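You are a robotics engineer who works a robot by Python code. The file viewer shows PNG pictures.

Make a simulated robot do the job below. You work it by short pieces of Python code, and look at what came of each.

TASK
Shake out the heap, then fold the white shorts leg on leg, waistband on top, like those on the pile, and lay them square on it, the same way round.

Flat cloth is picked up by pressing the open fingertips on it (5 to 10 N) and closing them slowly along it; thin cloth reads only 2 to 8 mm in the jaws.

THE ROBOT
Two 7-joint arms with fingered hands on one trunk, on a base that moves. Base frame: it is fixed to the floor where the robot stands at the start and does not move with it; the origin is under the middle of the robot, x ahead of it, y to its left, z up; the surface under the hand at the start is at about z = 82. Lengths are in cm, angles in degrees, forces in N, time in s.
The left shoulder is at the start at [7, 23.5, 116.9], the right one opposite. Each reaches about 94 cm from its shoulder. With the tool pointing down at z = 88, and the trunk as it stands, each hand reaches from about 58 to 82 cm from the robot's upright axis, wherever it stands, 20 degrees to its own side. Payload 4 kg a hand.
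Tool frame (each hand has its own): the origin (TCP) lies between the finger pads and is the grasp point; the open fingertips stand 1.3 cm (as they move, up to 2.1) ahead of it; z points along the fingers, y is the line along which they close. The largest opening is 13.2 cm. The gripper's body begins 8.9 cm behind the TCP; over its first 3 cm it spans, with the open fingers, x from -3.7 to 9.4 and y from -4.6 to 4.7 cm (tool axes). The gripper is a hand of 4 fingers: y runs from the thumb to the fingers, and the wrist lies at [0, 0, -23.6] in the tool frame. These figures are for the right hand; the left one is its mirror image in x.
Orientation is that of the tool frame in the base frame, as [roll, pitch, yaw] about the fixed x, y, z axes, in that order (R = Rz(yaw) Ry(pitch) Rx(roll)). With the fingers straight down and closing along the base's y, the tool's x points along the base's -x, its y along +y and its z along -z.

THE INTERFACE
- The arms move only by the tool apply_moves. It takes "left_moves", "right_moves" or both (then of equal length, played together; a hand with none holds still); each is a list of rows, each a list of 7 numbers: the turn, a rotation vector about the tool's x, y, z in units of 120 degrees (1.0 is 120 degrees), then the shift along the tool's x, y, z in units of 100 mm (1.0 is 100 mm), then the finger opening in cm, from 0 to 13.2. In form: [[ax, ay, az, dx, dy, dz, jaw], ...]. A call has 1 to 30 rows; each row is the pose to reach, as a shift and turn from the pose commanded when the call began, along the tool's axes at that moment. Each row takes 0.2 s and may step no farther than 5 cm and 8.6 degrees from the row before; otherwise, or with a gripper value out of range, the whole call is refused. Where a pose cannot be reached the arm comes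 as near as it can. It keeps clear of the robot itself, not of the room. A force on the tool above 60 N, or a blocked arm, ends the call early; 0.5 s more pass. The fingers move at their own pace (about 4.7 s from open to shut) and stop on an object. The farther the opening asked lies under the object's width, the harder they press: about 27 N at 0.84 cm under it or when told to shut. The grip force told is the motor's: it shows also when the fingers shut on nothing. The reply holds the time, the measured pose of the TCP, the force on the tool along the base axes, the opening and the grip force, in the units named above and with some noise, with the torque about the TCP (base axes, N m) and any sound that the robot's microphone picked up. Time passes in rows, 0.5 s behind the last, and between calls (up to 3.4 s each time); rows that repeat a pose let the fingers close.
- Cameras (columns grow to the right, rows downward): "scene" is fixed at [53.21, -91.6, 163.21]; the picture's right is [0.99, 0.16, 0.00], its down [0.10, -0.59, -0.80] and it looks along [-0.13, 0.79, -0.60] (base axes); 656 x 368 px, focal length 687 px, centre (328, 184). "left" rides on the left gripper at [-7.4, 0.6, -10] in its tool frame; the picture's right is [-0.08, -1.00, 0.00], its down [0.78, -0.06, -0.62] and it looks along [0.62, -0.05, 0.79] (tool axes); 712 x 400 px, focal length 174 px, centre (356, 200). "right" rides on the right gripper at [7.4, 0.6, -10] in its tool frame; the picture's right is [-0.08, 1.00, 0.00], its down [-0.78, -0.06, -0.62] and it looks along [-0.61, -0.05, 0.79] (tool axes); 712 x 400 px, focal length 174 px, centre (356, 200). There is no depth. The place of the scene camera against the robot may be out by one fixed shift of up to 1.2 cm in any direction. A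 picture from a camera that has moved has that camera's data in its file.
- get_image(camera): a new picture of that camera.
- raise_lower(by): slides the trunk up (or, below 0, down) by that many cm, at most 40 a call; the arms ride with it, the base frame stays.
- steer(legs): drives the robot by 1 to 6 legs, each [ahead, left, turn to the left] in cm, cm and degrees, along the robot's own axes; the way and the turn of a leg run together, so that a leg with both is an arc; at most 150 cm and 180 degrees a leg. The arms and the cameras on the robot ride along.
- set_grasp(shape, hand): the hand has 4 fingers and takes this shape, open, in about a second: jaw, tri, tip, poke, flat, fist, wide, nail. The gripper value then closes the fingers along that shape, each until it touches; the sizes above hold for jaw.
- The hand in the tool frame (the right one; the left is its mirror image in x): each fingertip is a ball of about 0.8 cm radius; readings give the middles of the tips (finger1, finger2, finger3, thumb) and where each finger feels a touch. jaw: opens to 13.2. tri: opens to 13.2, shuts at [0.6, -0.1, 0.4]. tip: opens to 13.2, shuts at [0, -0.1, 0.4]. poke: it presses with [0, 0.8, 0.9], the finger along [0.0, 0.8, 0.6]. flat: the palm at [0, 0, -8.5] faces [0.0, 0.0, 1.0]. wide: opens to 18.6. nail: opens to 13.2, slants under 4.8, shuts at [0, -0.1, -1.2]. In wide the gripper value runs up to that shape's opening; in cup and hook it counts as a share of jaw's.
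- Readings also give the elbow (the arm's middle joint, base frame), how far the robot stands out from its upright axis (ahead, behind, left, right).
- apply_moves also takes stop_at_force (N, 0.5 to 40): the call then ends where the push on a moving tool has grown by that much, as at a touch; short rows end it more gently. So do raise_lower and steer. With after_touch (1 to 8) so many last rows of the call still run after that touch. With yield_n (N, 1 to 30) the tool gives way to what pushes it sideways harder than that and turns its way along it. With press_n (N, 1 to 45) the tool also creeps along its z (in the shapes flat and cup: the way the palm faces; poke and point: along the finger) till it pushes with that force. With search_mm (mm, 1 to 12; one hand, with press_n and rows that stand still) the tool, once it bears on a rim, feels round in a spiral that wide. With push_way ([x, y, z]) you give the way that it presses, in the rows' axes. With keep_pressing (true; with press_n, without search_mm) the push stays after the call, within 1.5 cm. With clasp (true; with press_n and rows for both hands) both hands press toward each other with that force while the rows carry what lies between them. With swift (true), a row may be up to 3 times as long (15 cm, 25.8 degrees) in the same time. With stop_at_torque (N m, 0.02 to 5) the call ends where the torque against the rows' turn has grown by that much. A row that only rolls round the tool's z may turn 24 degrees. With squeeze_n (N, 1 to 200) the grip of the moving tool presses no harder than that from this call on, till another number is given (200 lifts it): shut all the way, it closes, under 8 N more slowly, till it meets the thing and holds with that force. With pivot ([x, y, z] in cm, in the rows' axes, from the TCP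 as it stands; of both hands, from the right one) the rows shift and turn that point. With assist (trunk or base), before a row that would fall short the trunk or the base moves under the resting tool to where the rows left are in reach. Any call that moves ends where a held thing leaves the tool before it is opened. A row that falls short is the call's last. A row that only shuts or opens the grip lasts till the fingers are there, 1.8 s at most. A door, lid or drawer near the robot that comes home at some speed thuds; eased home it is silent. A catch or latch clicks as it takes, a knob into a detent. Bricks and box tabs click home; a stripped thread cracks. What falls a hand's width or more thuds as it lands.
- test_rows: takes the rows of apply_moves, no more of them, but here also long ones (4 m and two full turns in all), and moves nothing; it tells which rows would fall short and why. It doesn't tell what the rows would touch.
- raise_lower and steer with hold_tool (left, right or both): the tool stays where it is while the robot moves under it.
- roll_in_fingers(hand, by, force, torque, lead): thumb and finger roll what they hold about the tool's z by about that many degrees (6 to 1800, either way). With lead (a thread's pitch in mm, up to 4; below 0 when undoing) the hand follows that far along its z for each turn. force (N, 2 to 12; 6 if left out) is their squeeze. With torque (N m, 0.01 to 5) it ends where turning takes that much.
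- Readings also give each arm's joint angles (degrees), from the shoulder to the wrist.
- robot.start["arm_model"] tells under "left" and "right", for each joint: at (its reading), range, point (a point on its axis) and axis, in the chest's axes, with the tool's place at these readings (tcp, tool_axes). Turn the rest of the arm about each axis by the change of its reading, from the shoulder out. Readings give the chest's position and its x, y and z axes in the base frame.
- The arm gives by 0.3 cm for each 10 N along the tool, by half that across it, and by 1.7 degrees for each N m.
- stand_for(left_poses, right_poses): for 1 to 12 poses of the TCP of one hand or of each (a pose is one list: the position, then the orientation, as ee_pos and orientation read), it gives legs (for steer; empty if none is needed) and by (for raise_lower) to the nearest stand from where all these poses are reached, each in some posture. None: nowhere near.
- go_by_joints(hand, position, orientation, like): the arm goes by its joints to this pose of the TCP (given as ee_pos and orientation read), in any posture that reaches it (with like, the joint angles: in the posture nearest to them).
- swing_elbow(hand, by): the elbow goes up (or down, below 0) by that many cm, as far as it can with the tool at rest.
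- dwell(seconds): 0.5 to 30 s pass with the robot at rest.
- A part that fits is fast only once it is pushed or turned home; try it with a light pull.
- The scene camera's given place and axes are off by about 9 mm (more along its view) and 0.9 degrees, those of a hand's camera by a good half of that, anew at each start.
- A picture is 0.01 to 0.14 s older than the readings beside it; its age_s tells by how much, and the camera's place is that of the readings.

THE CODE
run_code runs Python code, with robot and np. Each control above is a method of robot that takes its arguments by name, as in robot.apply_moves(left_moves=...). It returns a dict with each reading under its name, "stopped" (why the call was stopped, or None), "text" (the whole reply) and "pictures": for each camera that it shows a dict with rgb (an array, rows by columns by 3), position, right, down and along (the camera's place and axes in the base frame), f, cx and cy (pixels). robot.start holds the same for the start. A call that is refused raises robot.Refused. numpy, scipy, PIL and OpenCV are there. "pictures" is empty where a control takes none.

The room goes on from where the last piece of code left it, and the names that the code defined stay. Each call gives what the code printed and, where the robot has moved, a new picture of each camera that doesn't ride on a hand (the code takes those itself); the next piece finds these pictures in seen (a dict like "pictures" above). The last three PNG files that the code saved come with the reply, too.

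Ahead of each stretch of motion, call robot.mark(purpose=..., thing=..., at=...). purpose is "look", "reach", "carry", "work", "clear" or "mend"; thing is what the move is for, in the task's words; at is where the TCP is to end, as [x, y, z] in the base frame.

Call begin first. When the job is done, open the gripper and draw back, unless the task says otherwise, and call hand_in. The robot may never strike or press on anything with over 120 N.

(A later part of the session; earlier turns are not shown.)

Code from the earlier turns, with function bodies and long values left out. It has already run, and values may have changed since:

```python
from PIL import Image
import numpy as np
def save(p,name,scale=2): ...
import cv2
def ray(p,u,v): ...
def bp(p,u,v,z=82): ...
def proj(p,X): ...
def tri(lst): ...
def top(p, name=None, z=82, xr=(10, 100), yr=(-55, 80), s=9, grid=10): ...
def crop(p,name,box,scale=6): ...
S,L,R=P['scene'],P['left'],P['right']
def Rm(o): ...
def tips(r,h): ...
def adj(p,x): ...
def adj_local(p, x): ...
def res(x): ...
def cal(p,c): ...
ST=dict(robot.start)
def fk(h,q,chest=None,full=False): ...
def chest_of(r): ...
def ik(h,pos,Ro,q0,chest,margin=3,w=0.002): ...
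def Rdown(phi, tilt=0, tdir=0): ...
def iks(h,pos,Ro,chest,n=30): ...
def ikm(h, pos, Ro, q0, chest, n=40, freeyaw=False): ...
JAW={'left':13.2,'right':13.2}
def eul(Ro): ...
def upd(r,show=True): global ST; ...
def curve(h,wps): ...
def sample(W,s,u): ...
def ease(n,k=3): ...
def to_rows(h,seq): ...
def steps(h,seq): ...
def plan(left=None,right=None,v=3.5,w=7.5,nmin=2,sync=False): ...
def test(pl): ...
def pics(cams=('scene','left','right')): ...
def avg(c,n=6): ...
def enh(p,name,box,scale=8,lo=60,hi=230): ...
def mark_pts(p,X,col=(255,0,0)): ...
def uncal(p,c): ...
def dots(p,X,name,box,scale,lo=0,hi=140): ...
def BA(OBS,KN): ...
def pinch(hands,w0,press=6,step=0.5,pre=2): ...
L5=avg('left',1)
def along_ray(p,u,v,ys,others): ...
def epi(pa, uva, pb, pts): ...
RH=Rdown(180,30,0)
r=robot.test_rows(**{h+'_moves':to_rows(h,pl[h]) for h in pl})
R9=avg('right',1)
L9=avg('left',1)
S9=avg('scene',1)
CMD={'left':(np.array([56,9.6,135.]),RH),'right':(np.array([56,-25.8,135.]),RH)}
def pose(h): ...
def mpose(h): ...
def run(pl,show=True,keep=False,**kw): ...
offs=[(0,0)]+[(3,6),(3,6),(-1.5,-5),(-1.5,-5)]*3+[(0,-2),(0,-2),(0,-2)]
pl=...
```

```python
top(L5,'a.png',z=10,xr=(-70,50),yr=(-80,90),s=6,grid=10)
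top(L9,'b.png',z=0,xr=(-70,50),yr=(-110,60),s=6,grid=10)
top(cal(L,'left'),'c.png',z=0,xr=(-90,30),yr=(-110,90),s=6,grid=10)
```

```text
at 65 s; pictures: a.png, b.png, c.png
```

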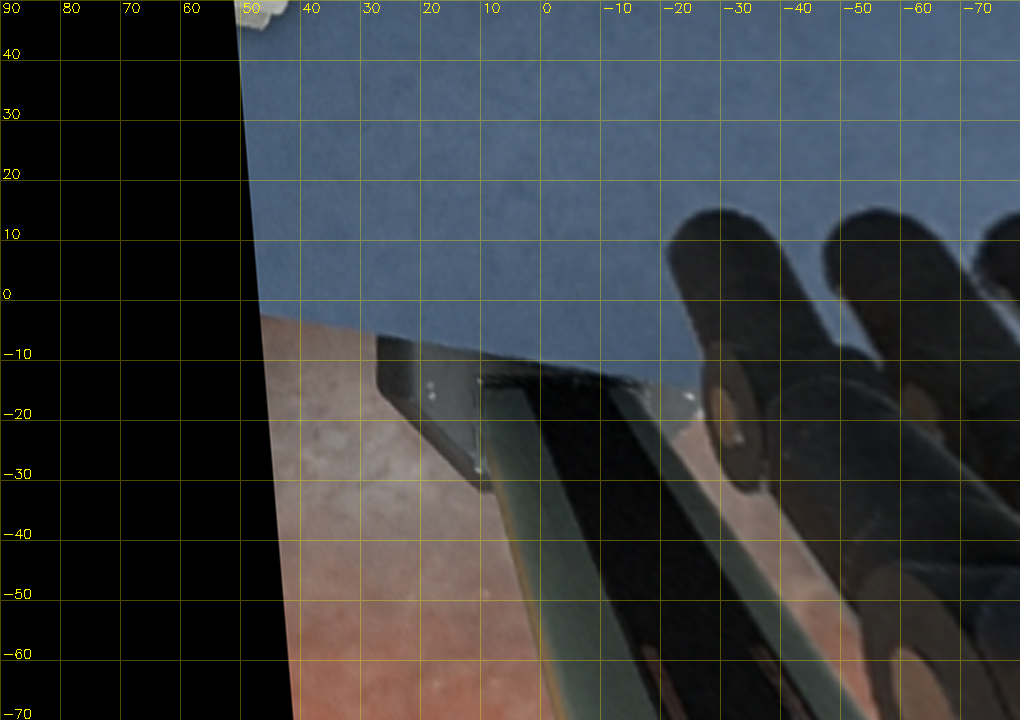

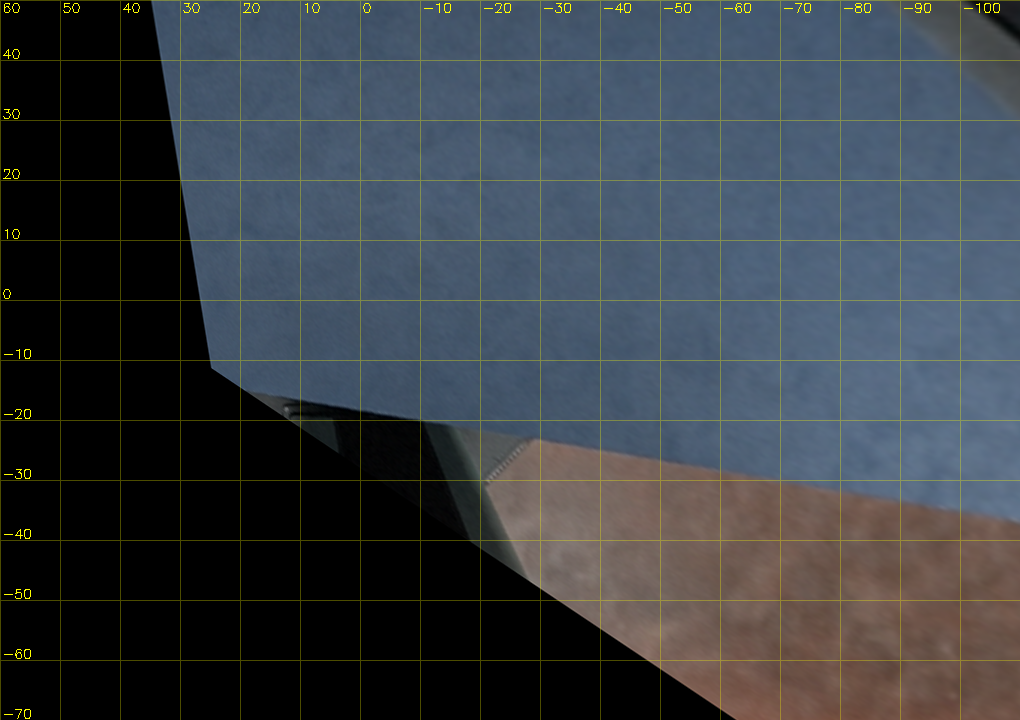

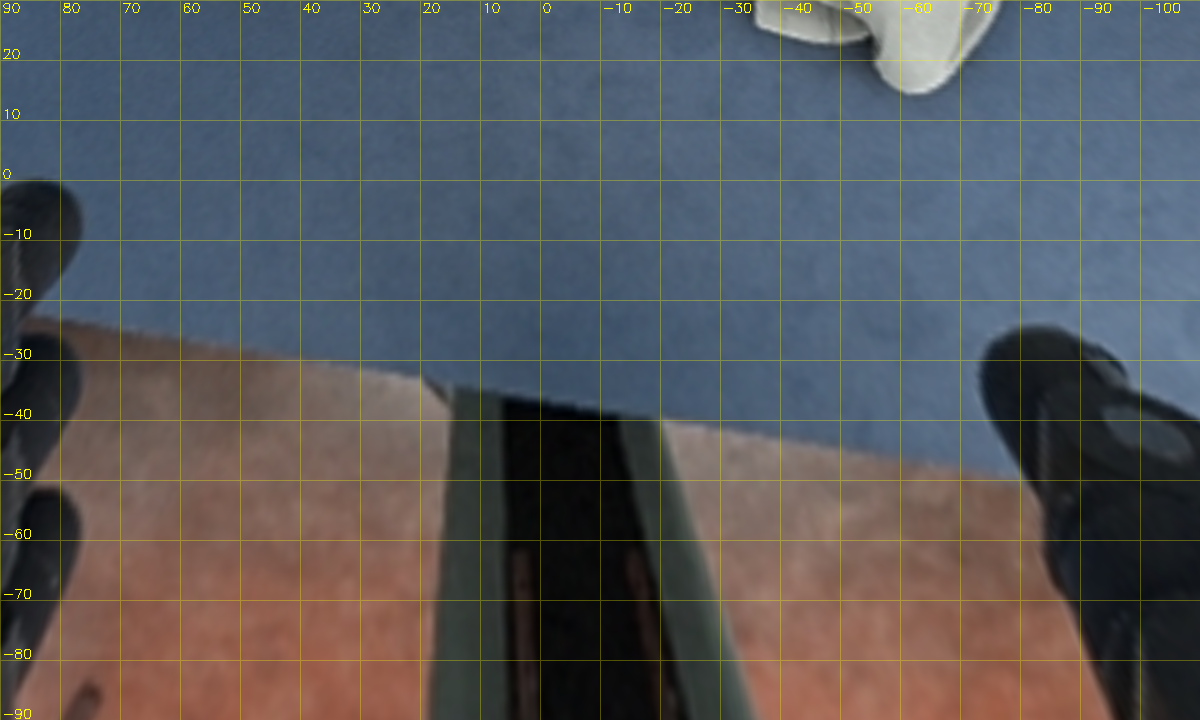

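```python
R10=avg('right',1);L10=avg('left',1);S10=avg('scene',1)
a=top(R10,None,z=93,xr=(40,75),yr=(-50,30),s=14,grid=5);b=top(L10,None,z=93,xr=(40,75),yr=(-50,30),s=14,grid=5)
Image.fromarray(np.vstack([a,b])).save('a.png');enh(S10,'b.png',(380,0,500,345),4,40,255)
YL,YR=9.8,-23.8
def both(lst): return dict(left=[([x,YL,z],Rdown(180,t,0),j) for x,z,t,j in lst],right=[([x,YR,z],Rdown(180,t,0),j) for x,z,t,j in lst])
pl=plan(**both([(76,128,40,0),(69,122,40,0),(49,103,35,0),(35,89,30,0),(30,85.6,30,0)]),v=4.5);test(pl)
print(ST['trunk travel left (down, up)'])
```

```text
28 rows: every row is in reach
left fingertips at the last pose, as now bent (base frame): [[31.0, 11.9, 86.1], [29.2, 9.6, 83.9], [30.7, 7.3, 85.7], [30.0, 9.6, 85.3]]
right fingertips at the last pose, as now bent (base frame): [[31.0, -25.7, 86.4], [28.9, -23.4, 83.7], [31.0, -21.1, 86.4], [29.3, -23.4, 85.3]]
[-84.9, 9.1]
at 70 s; pictures: scene, a.png, b.png
```

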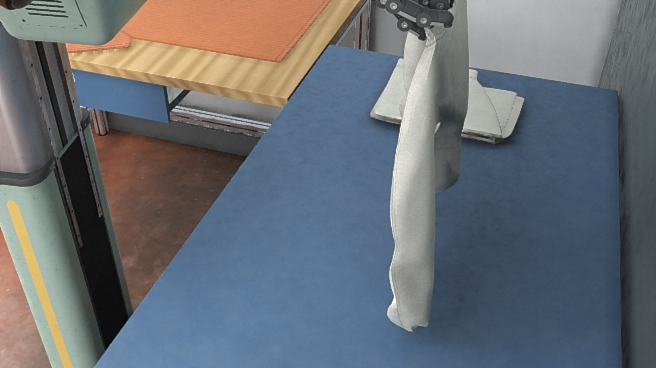

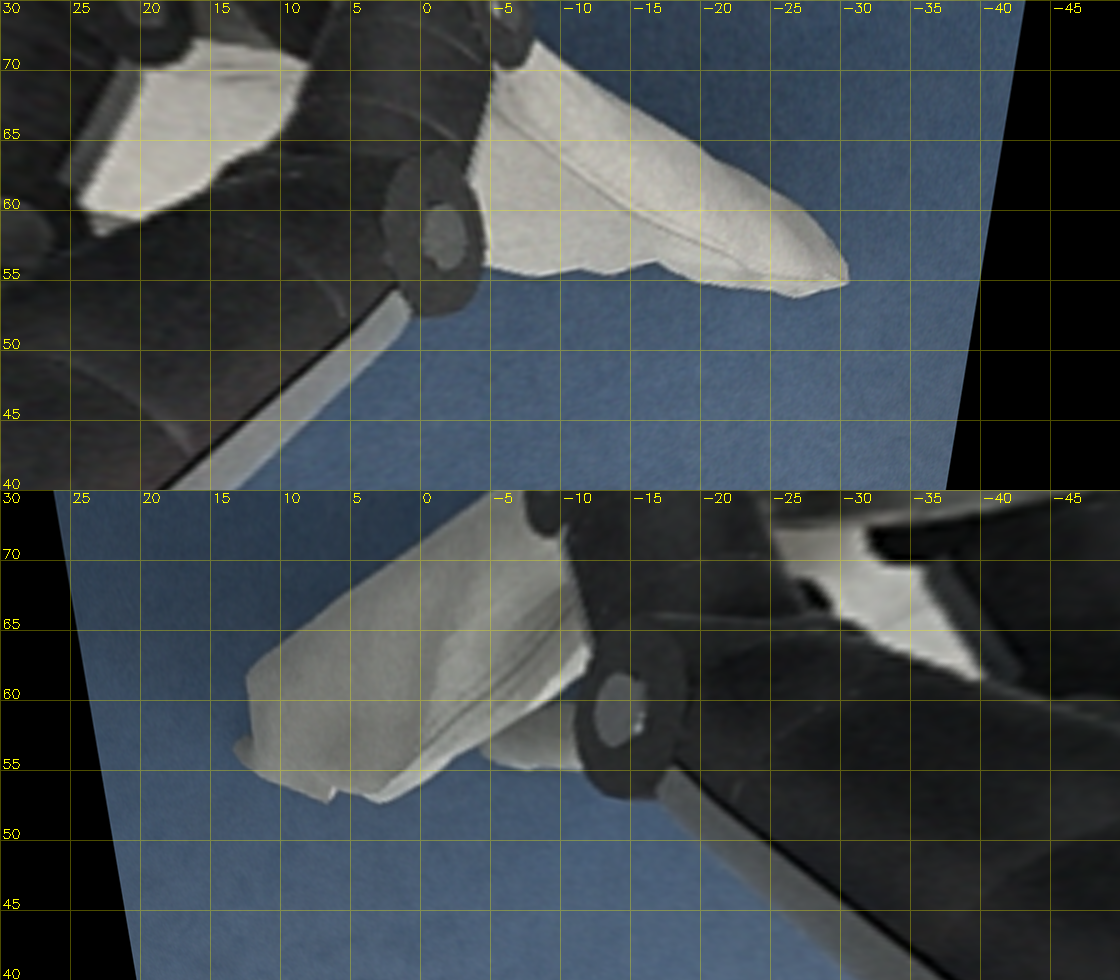

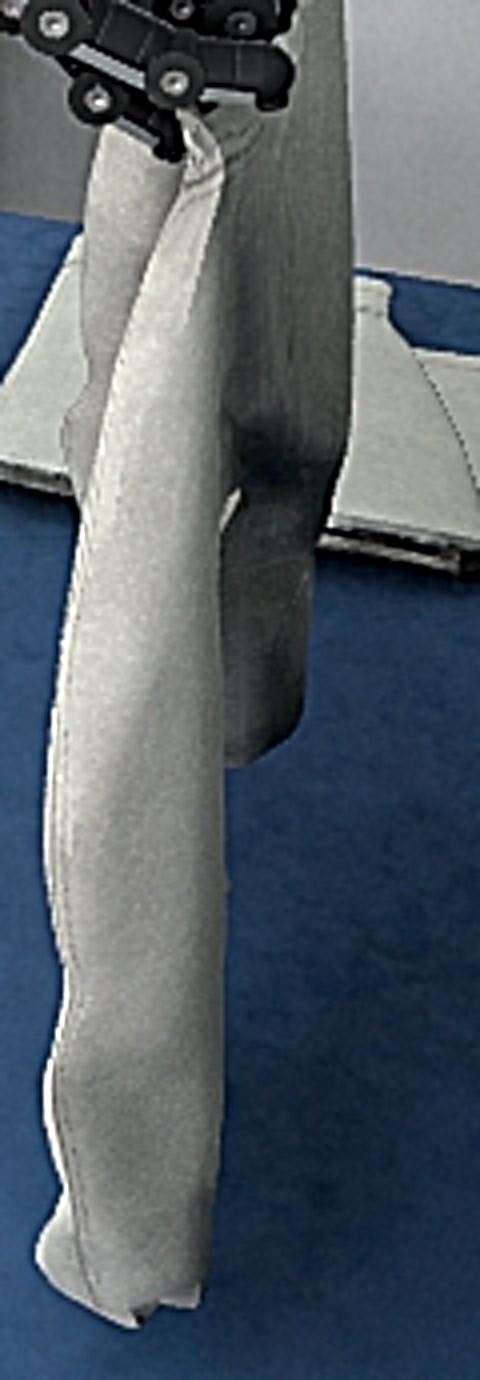

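```python
def simchain(rows,x0,z0,L=43,N=12,drag=0.8,kb=0.02,mu=0.6,tau=0.07,extra=1.2):
    dt=0.001;l=L/N;P_=np.stack([np.full(N+1,x0,float),z0-l*np.arange(N+1)],1);V=np.zeros_like(P_)
    T=np.arange(len(rows)+1)*0.2;Rw=np.vstack([[x0,z0],rows]);h1=np.array([x0,z0],float);h2=h1.copy();out=[]
    for k in range(int((T[-1]+extra)/dt)):
        t=k*dt;a=np.array([np.interp(t,T,Rw[:,0]),np.interp(t,T,Rw[:,1])]);h1+=(a-h1)*dt/tau;h2+=(h1-h2)*dt/tau
        V[:,1]-=981*dt;V*=1-drag*dt
        c=P_[:-2]-2*P_[1:-1]+P_[2:];F=np.zeros_like(P_);F[:-2]-=c;F[1:-1]+=2*c;F[2:]-=c;V+=F*kb*15000*dt
        Q=P_+V*dt;Q[0]=h2
        for it in range(6):
            for par in (0,1):
                i=np.arange(par,N,2);d=Q[i+1]-Q[i];n=np.linalg.norm(d,axis=1,keepdims=True);cor=d*(1-l/n)
                wa=np.where(i==0,0,0.5)[:,None];Q[i]+=cor*wa;Q[i+1]-=cor*(1-wa)
        pen=np.maximum(82.5-Q[:,1],0);Q[:,1]+=pen;dx=Q[:,0]-P_[:,0];Q[:,0]-=np.sign(dx)*np.minimum(np.abs(dx),mu*pen)
        V=(Q-P_)/dt;P_=Q
        if k%50==0: out.append(P_.copy())
    return np.array(out)
def draw(outs,name):
    ims=[]
    for o in outs:
        im=np.full((420,560,3),255,np.uint8);f=lambda p:(int((p[0]-5)*6),int((147-p[1])*6))
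        cv2.line(im,f((20,82)),f((88,82)),(0,0,255),2);cv2.line(im,f((88,82)),f((88,147)),(0,0,0),2)
        for i,P_ in enumerate(o[::2]):
            c=tuple(int(v) for v in cv2.applyColorMap(np.uint8([[255*2*i/len(o)]]),cv2.COLORMAP_JET)[0,0])
            cv2.polylines(im,[np.array([f(p) for p in P_])],False,c,1)
        ims.append(im)
    Image.fromarray(np.vstack([np.hstack(ims[:2]),np.hstack(ims[2:4])])).save(name)
cands=[
 [(48,132),(42,131),(48,130),(62,130),(70,129),(60,121),(50,111),(41,100),(35,91),(31,86)],
 [(50,132),(44,131),(44,130),(57,130),(70,130),(62,122),(52,112),(42,102),(35,91),(31,86)],
 [(64,131),(76,129),(74,127),(63,118),(53,108),(44,98),(37,89),(31,86)],
 [(50,132),(40,131),(40,130),(54,130),(66,129),(56,120),(47,109),(40,97),(35,88),(31,86)],
]
outs=[simchain(np.array(c,float),56,133) for c in cands]
for o in outs:
    k=np.argmax(o[:,:,1].min(1)<82.7);print('max x',o[:,:,0].max().round(1),'touch t',k*0.05,'hand',o[k,0],'tip',o[k,-1],'final tip',o[-1,-1])
draw(outs,'a.png')
```

```text
max x 90.6 touch t 1.6 hand [ 47.3 107.5] tip [78.  82.5] final tip [68.8 82.5]
max x 88.9 touch t 1.6 hand [ 48.9 108.9] tip [80.9 82.6] final tip [69.2 82.5]
max x 91.3 touch t 1.0 hand [ 59.9 114.7] tip [87.4 82.5] final tip [72.8 82.5]
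max x 81.2 touch t 1.35 hand [ 55.3 118.9] tip [73.7 82.5] final tip [69.9 82.5]
at 70 s; pictures: a.png
```

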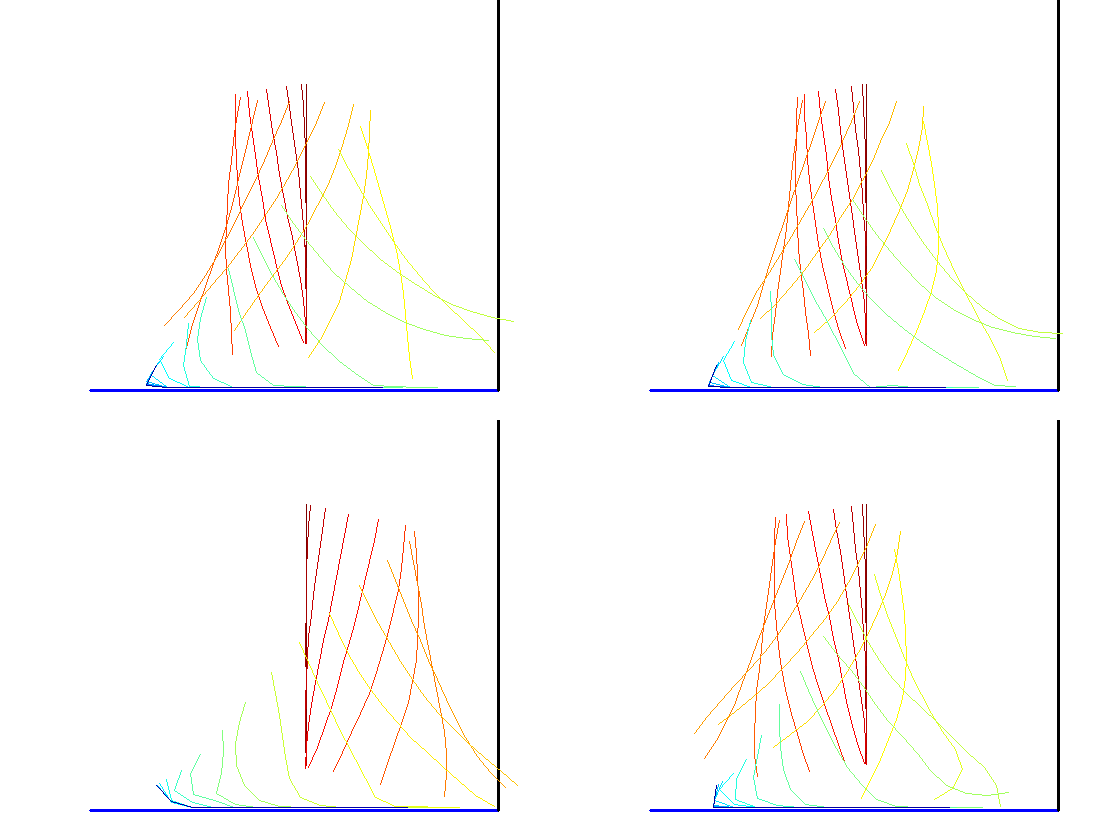

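```python
c=[(50,132),(44,131),(44,130),(56,130),(68,130),(61,122),(52,112),(44,103),(38.5,95.5),(35,90.5),(32.5,87.5),(31,86),(30.5,85.6)]
for dr,kb in [(0.8,0.02),(2,0.1)]:
    o=simchain(np.array(c,float),56,133,drag=dr,kb=kb);k=np.argmax(o[:,:,1].min(1)<82.7);print('max x',o[:,:,0].max().round(1),'touch t',k*0.05,'hand',o[k,0],'tip',o[k,-1],'final tip',o[-1,-1])
ys=np.interp(np.arange(len(c)),[0,4],[8.7,9.8])
pl={'left':[(np.array([x,y,z]),RH,0) for (x,z),y in zip(c,ys)],'right':[(np.array([x,y-33.6,z]),RH,0) for (x,z),y in zip(c,ys)]}
test(pl)
ch=chest_of(ST)
for h in pl:
    q=np.array(ST[h+'_joint angles'])
    for p,Rr,j in pl[h]:
        q,e,m=ikm(h,p,Rr,q,ch);print(h,p,q.round(0),round(e,1))
```

```text
max x 87.1 touch t 1.6 hand [ 49.6 109.3] tip [80.2 82.5] final tip [69.6 82.5]
max x 73.0 touch t 1.3 hand [ 61.6 123.1] tip [64.9 82.5] final tip [70.3 82.5]
13 rows: every row is in reach
left fingertips at the last pose, as now bent (base frame): [[31.5, 11.9, 86.1], [29.7, 9.6, 83.9], [31.2, 7.3, 85.7], [30.5, 9.6, 85.3]]
right fingertips at the last pose, as now bent (base frame): [[31.5, -25.7, 86.4], [29.4, -23.4, 83.7], [31.5, -21.1, 86.4], [29.9, -23.4, 85.3]]
left [ 50.    8.7 132. ] [ 151.   24. -115.  123.  -65.   17.    7.] 0.0
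left [ 44.   9. 131.] [ 153.   26. -109.  134.  -67.   19.   17.] 0.0
left [ 44.    9.2 130. ] [ 152.   26. -110.  135.  -66.   17.   17.] 0.0
left [ 56.    9.5 130. ] [ 145.   23. -120.  114.  -63.   13.   -1.] 0.0
left [ 68.    9.8 130. ] [ 137.   15. -127.   89.  -58.   17.  -16.] 0.0
left [ 61.    9.8 122. ] [ 135.   19. -126.  109.  -56.    4.   -4.] 0.0
left [ 52.    9.8 112. ] [ 124.   21. -123.  127.  -62.  -15.   11.] 0.0
left [ 44.    9.8 103. ] [ 113.   12. -128.  136.  -65.  -32.   29.] 0.0
left [38.5  9.8 95.5] [ 101.    0. -135.  135.  -70.  -45.   44.] 0.0
left [35.   9.8 90.5] [  90.   -6. -140.  131.  -76.  -52.   54.] 0.0
left [32.5  9.8 87.5] [  83.  -10. -143.  128.  -81.  -56.   61.] 0.0
left [31.   9.8 86. ] [  80.  -11. -145.  126.  -82.  -57.   64.] 0.3
left [30.5  9.8 85.6] [  79.  -11. -145.  126.  -82.  -57.   63.] 0.5
right [ 50.  -24.9 132. ] [ 157.   50. -125.  129.  -72.   15.  -16.] 0.0
right [ 44.  -24.6 131. ] [ 159.   55. -119.  141.  -76.   17.   -8.] 0.0
right [ 44.  -24.4 130. ] [ 159.   55. -119.  142.  -75.   16.   -7.] 0.0
right [ 56.  -24.1 130. ] [ 150.   44. -128.  119.  -66.   11.  -19.] 0.0
right [ 68.  -23.8 130. ] [ 137.   33. -127.   93.  -62.   13.  -32.] 0.0
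right [ 61.  -23.8 122. ] [ 135.   43. -127.  113.  -61.   -0.  -23.] 0.0
right [ 52.  -23.8 112. ] [ 123.   51. -124.  132.  -64.  -19.  -14.] 0.0
right [ 44.  -23.8 103. ] [ 104.   56. -121.  142.  -66.  -40.  -10.] 0.0
right [ 38.5 -23.8  95.5] [  83.   60. -120.  142.  -56.  -59.  -22.] 0.0
right [ 35.  -23.8  90.5] [  69.   67. -127.  139.  -11.  -67.  -66.] 0.0
right [ 32.5 -23.8  87.5] [  52.   66. -127.  136.   31.  -66. -104.] 0.0
right [ 31.  -23.8  86. ] [  46.   64. -127.  134.   45.  -64. -115.] 0.0
right [ 30.5 -23.8  85.6] [  44.   63. -127.  134.   48.  -64. -118.] 0.0
at 73 s; pictures: scene
```

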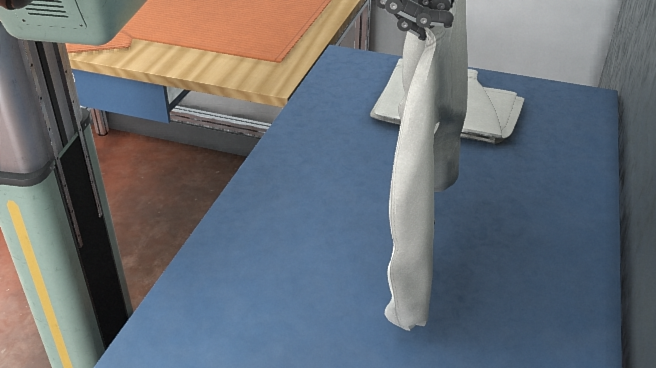

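```python
c=[(50,132,22),(44,131,15),(44,130,15),(56,130,22),(68.5,130,28),(61.5,122,22),(52,112,15),(44.5,103,10),(39.5,95.5,10),(36.5,91,10),(34.5,88,12),(33,86.5,14)]
ys=np.interp(np.arange(len(c)),[0,4],[8.5,9.5])
pl={'left':[(np.array([x,y,z]),Rdown(180,t,0),0) for (x,z,t),y in zip(c,ys)],'right':[(np.array([x,y-33.1,z]),Rdown(180,t,0),0) for (x,z,t),y in zip(c,ys)]}
for h in pl:
    q=np.array(ST[h+'_joint angles']);mx=0
    for p,Rr,j in pl[h]:
        q1,e,m=ikm(h,p,Rr,q,ch);mx=max(mx,np.abs(q1-q).max());q=q1
    print(h,q.round(0),round(e,1),mx,steps(h,pl[h]))
r=robot.test_rows(**{h+'_moves':to_rows(h,pl[h]) for h in pl});print(r['text'][:200])
if 'every row is in reach' in r['text']:
    robot.mark(purpose='work',thing='lay the white shorts flat on the table',at=[33,9.5,86.5])
    run(pl,swift=True,keep=True)
    S11=avg('scene',1);save(S11,'scene.png');top(S11,'b.png',z=82.7,xr=(15,95),yr=(-45,45),s=11,grid=10)
```

```text
left [  82.   16. -128.  125.  -65.  -42.   17.] 0.0 22.496949077455753 (np.float64(13.793114224133722), np.float64(7.999999999999997))
right [  60.   59. -104.  131.  -58.  -50.  -30.] 0.0 22.86920180889689 (np.float64(13.793114224133722), np.float64(7.999999999999997))
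every row is in reach
left fingertips at the last pose, as now bent (base frame): [[34.2, 11.7, 86.8], [31.8, 9.3, 85.1], [33.7, 7.1, 86.4], [33.0, 9.4, 86.2]]
right fingertips at the last pose, as no
t 76.2 stopped None
  left [33.06, 9.32, 86.36] [-165.9, -0.3, -89.8] F [-0.8, -0.9, -0.4] w 0.0 g 26.7 q [82.9, 14.3, -129.2, 125.3, -63.1, -42.0, 18.3]
  right [32.95, -23.34, 86.54] [-166.1, 0.4, -90.1] F [0.5, 0.4, 0.4] w 0.0 g 27.3 q [78.4, 53.4, -127.1, 132.2, -49.1, -47.9, -24.4]
  > left joints allow a turn about the tool's z of: [200.0, -160.0]
  > right joints allow a turn about the tool's z of: [200.0, -150.0]
  > robot x, y, heading: [0.34, 0.14, -0.1]
at 76 s; pictures: scene, scene.png, b.png
```

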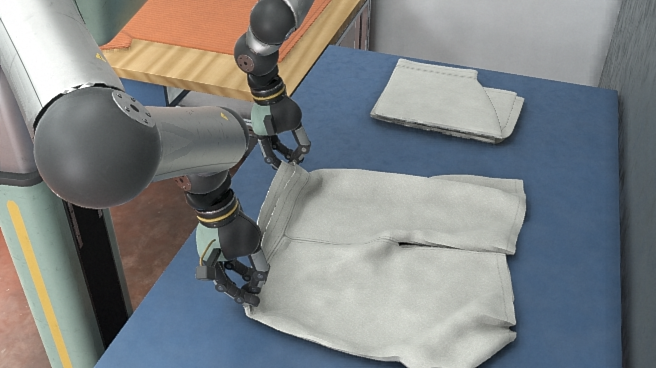

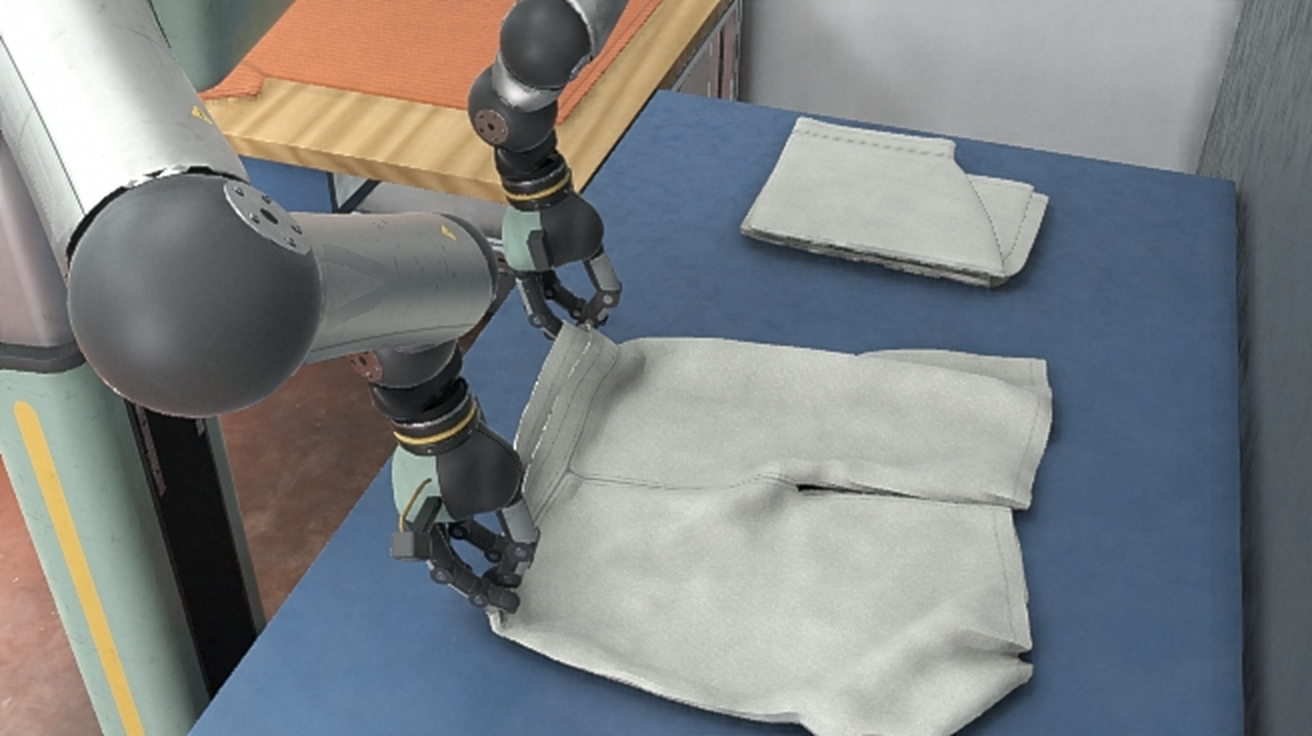

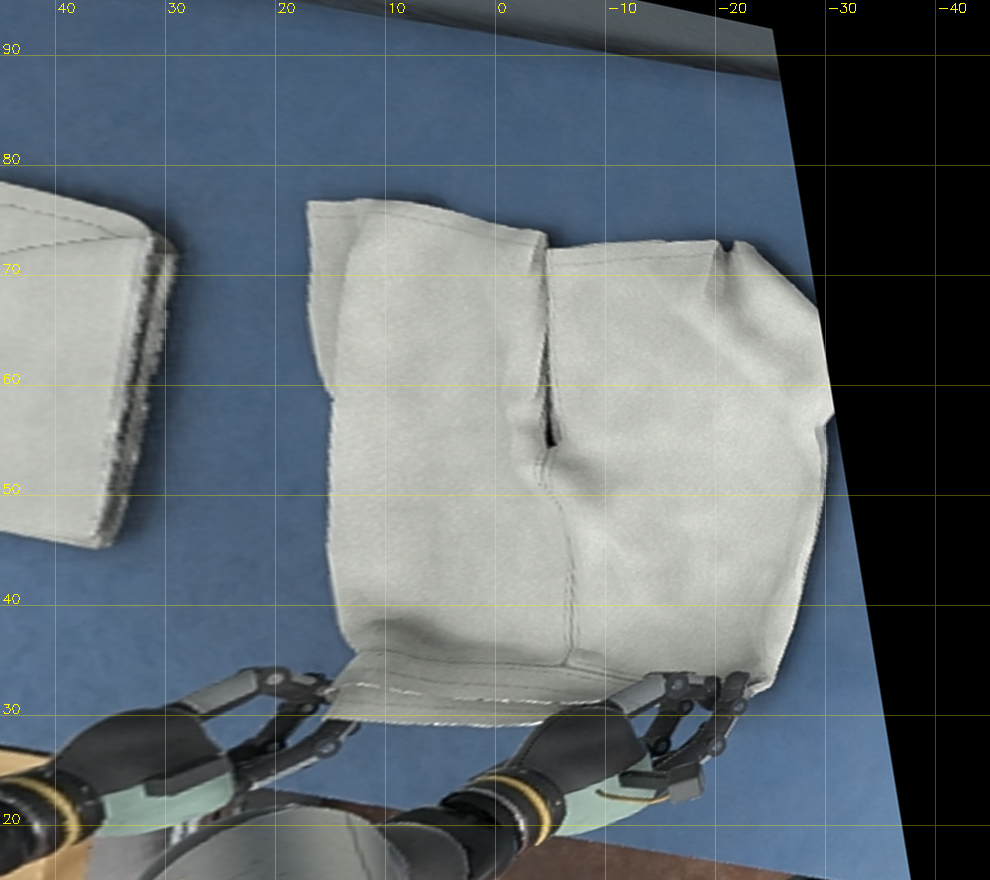

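```python
R11=avg('right',2);L11=avg('left',2);S11=avg('scene',4);save(R11,'right.png');save(L11,'left.png');enh(S11,'c.png',(235,150,545,368),4,60,255)
```

```text
at 76 s; pictures: right.png, left.png, c.png
```

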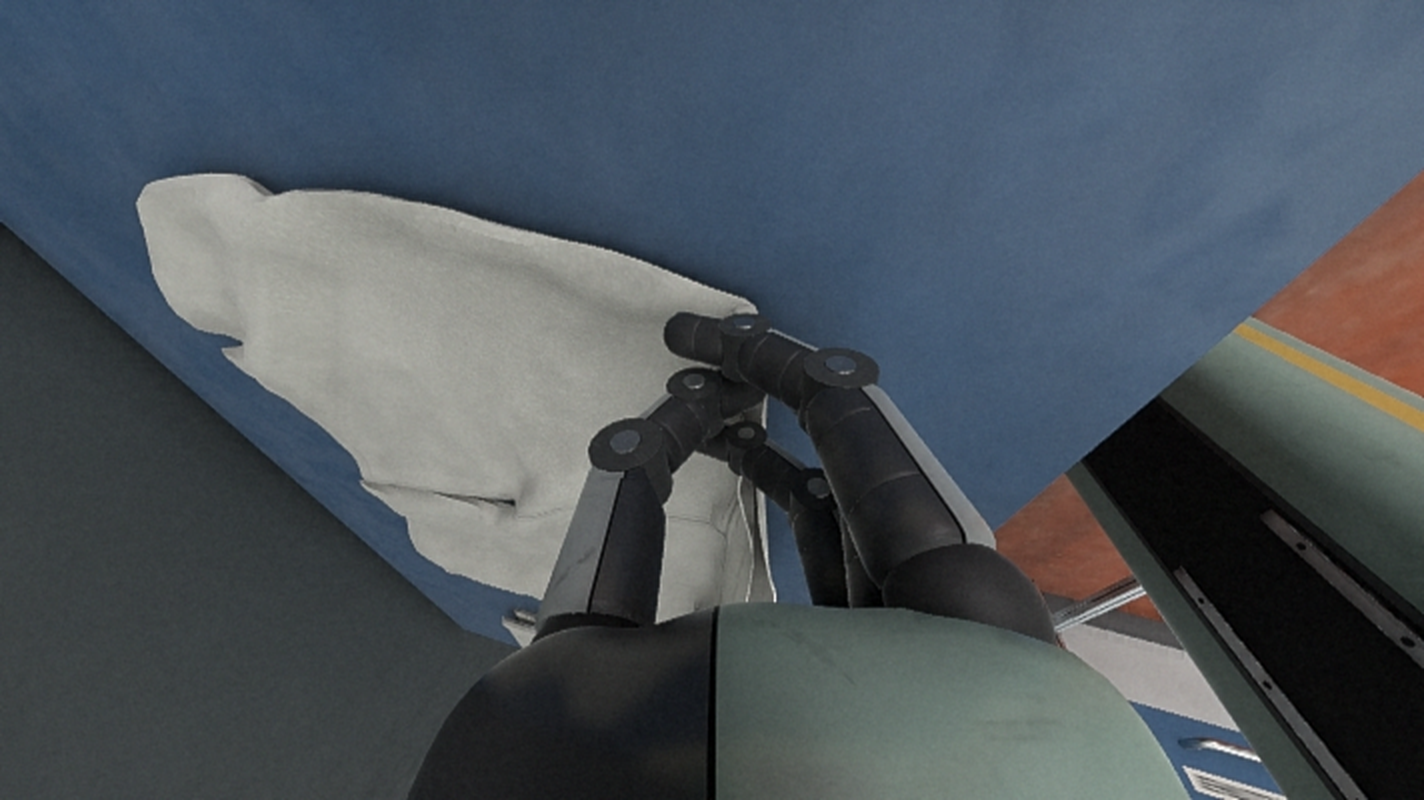

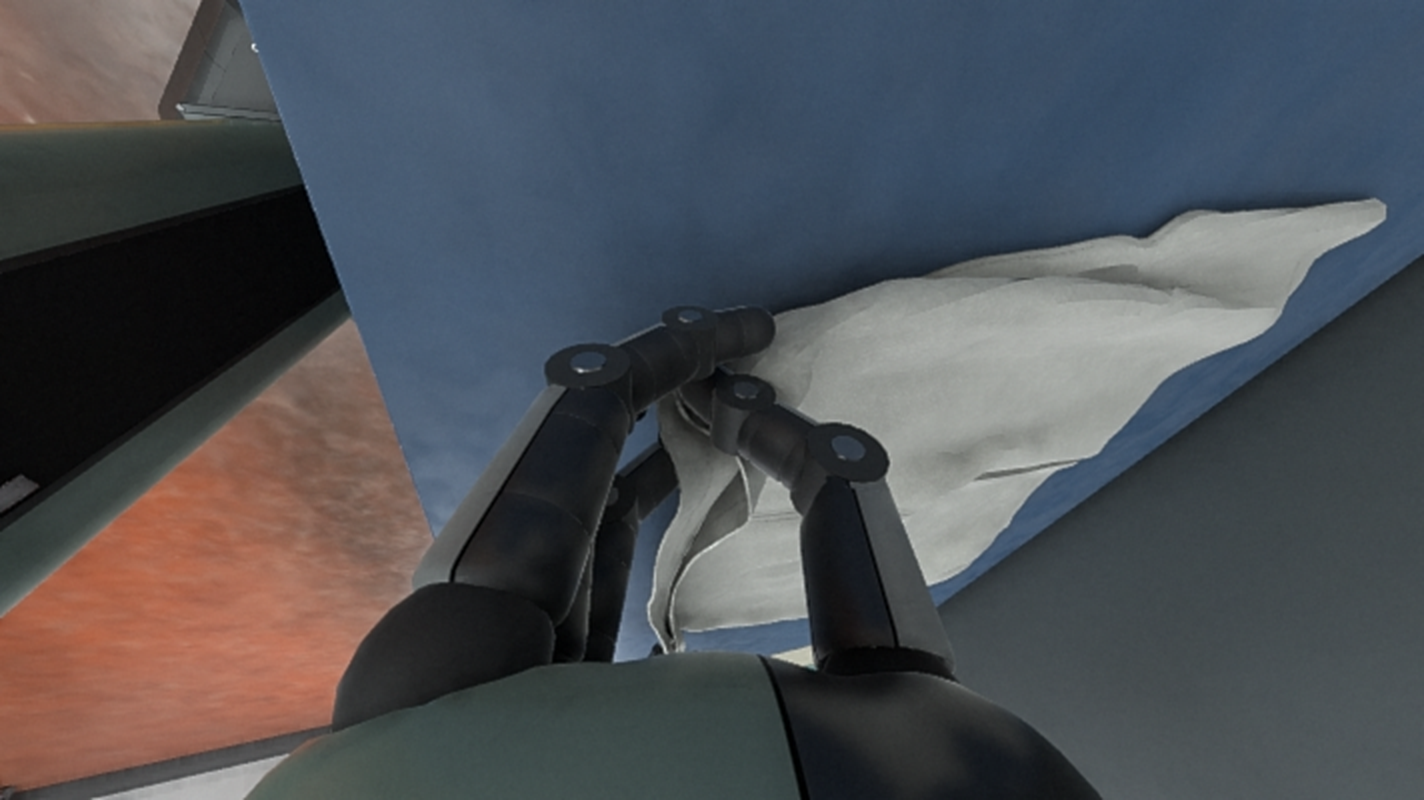

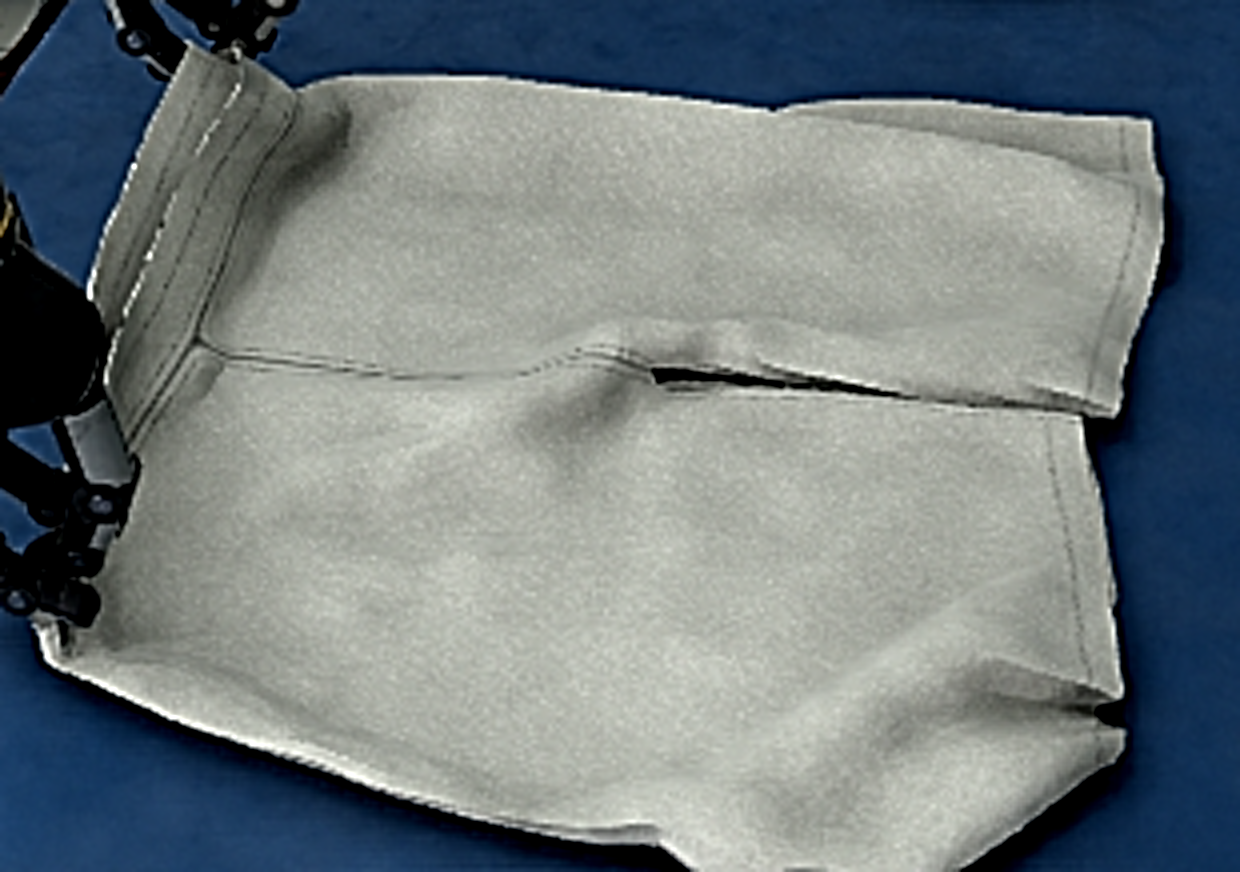

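```python
robot.mark(purpose='work',thing='lay the waistband of the white shorts down',at=[30,9.7,85.1])
c=[(32,85.9,16,0),(31,85.4,18,0),(30,85.1,20,0),(30,85.1,20,2.5),(29,85.6,20,3.5),(28,87,18,4),(28,89.5,14,4)]
pl={'left':[(np.array([x,9.7,z]),Rdown(180,t,0),j) for x,z,t,j in c],'right':[(np.array([x,-23.9,z]),Rdown(180,t,0),j) for x,z,t,j in c]}
r=robot.test_rows(**{h+'_moves':to_rows(h,pl[h]) for h in pl});print(r['text'][:200])
if 'every row is in reach' in r['text']:
    run({h:pl[h][:3] for h in pl},keep=True,show=False)
    robot.mark(purpose='clear',thing='waistband of the white shorts',at=[28,9.7,89.5])
    run({h:pl[h][3:] for h in pl})
    S11=avg('scene',1);top(S11,'b.png',z=82.7,xr=(15,95),yr=(-45,45),s=11,grid=10)
    R11=avg('right',1);L11=avg('left',1);save(R11,'right.png');save(L11,'left.png')
```

```text
every row is in reach
left fingertips at the last pose, as now bent (base frame): [[29.2, 11.8, 89.7], [26.8, 9.5, 88.0], [29.0, 7.2, 89.6], [27.8, 9.5, 89.3]]
right fingertips at the last pose, as no
t 80.3 stopped None
  left [28.09, 9.59, 89.28] [-165.9, -0.1, -90.0] F [-0.3, -0.2, -0.6] w 3.94 g 0.1 q [84.7, 6.5, -130.4, 134.7, -72.2, -43.4, 38.2]
  right [28.1, -23.56, 89.46] [-165.8, 0.4, -89.9] F [0.2, 0.1, 0.3] w 3.97 g 0.1 q [73.0, 57.8, -121.6, 141.8, -59.1, -54.8, -17.4]
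  > left joints allow a turn about the tool's z of: [210.0, -130.0]
  > right joints allow a turn about the tool's z of: [190.0, -160.0]
  > robot x, y, heading: [0.34, 0.14, -0.1]
at 80 s; pictures: scene, b.png, right.png, left.png
```

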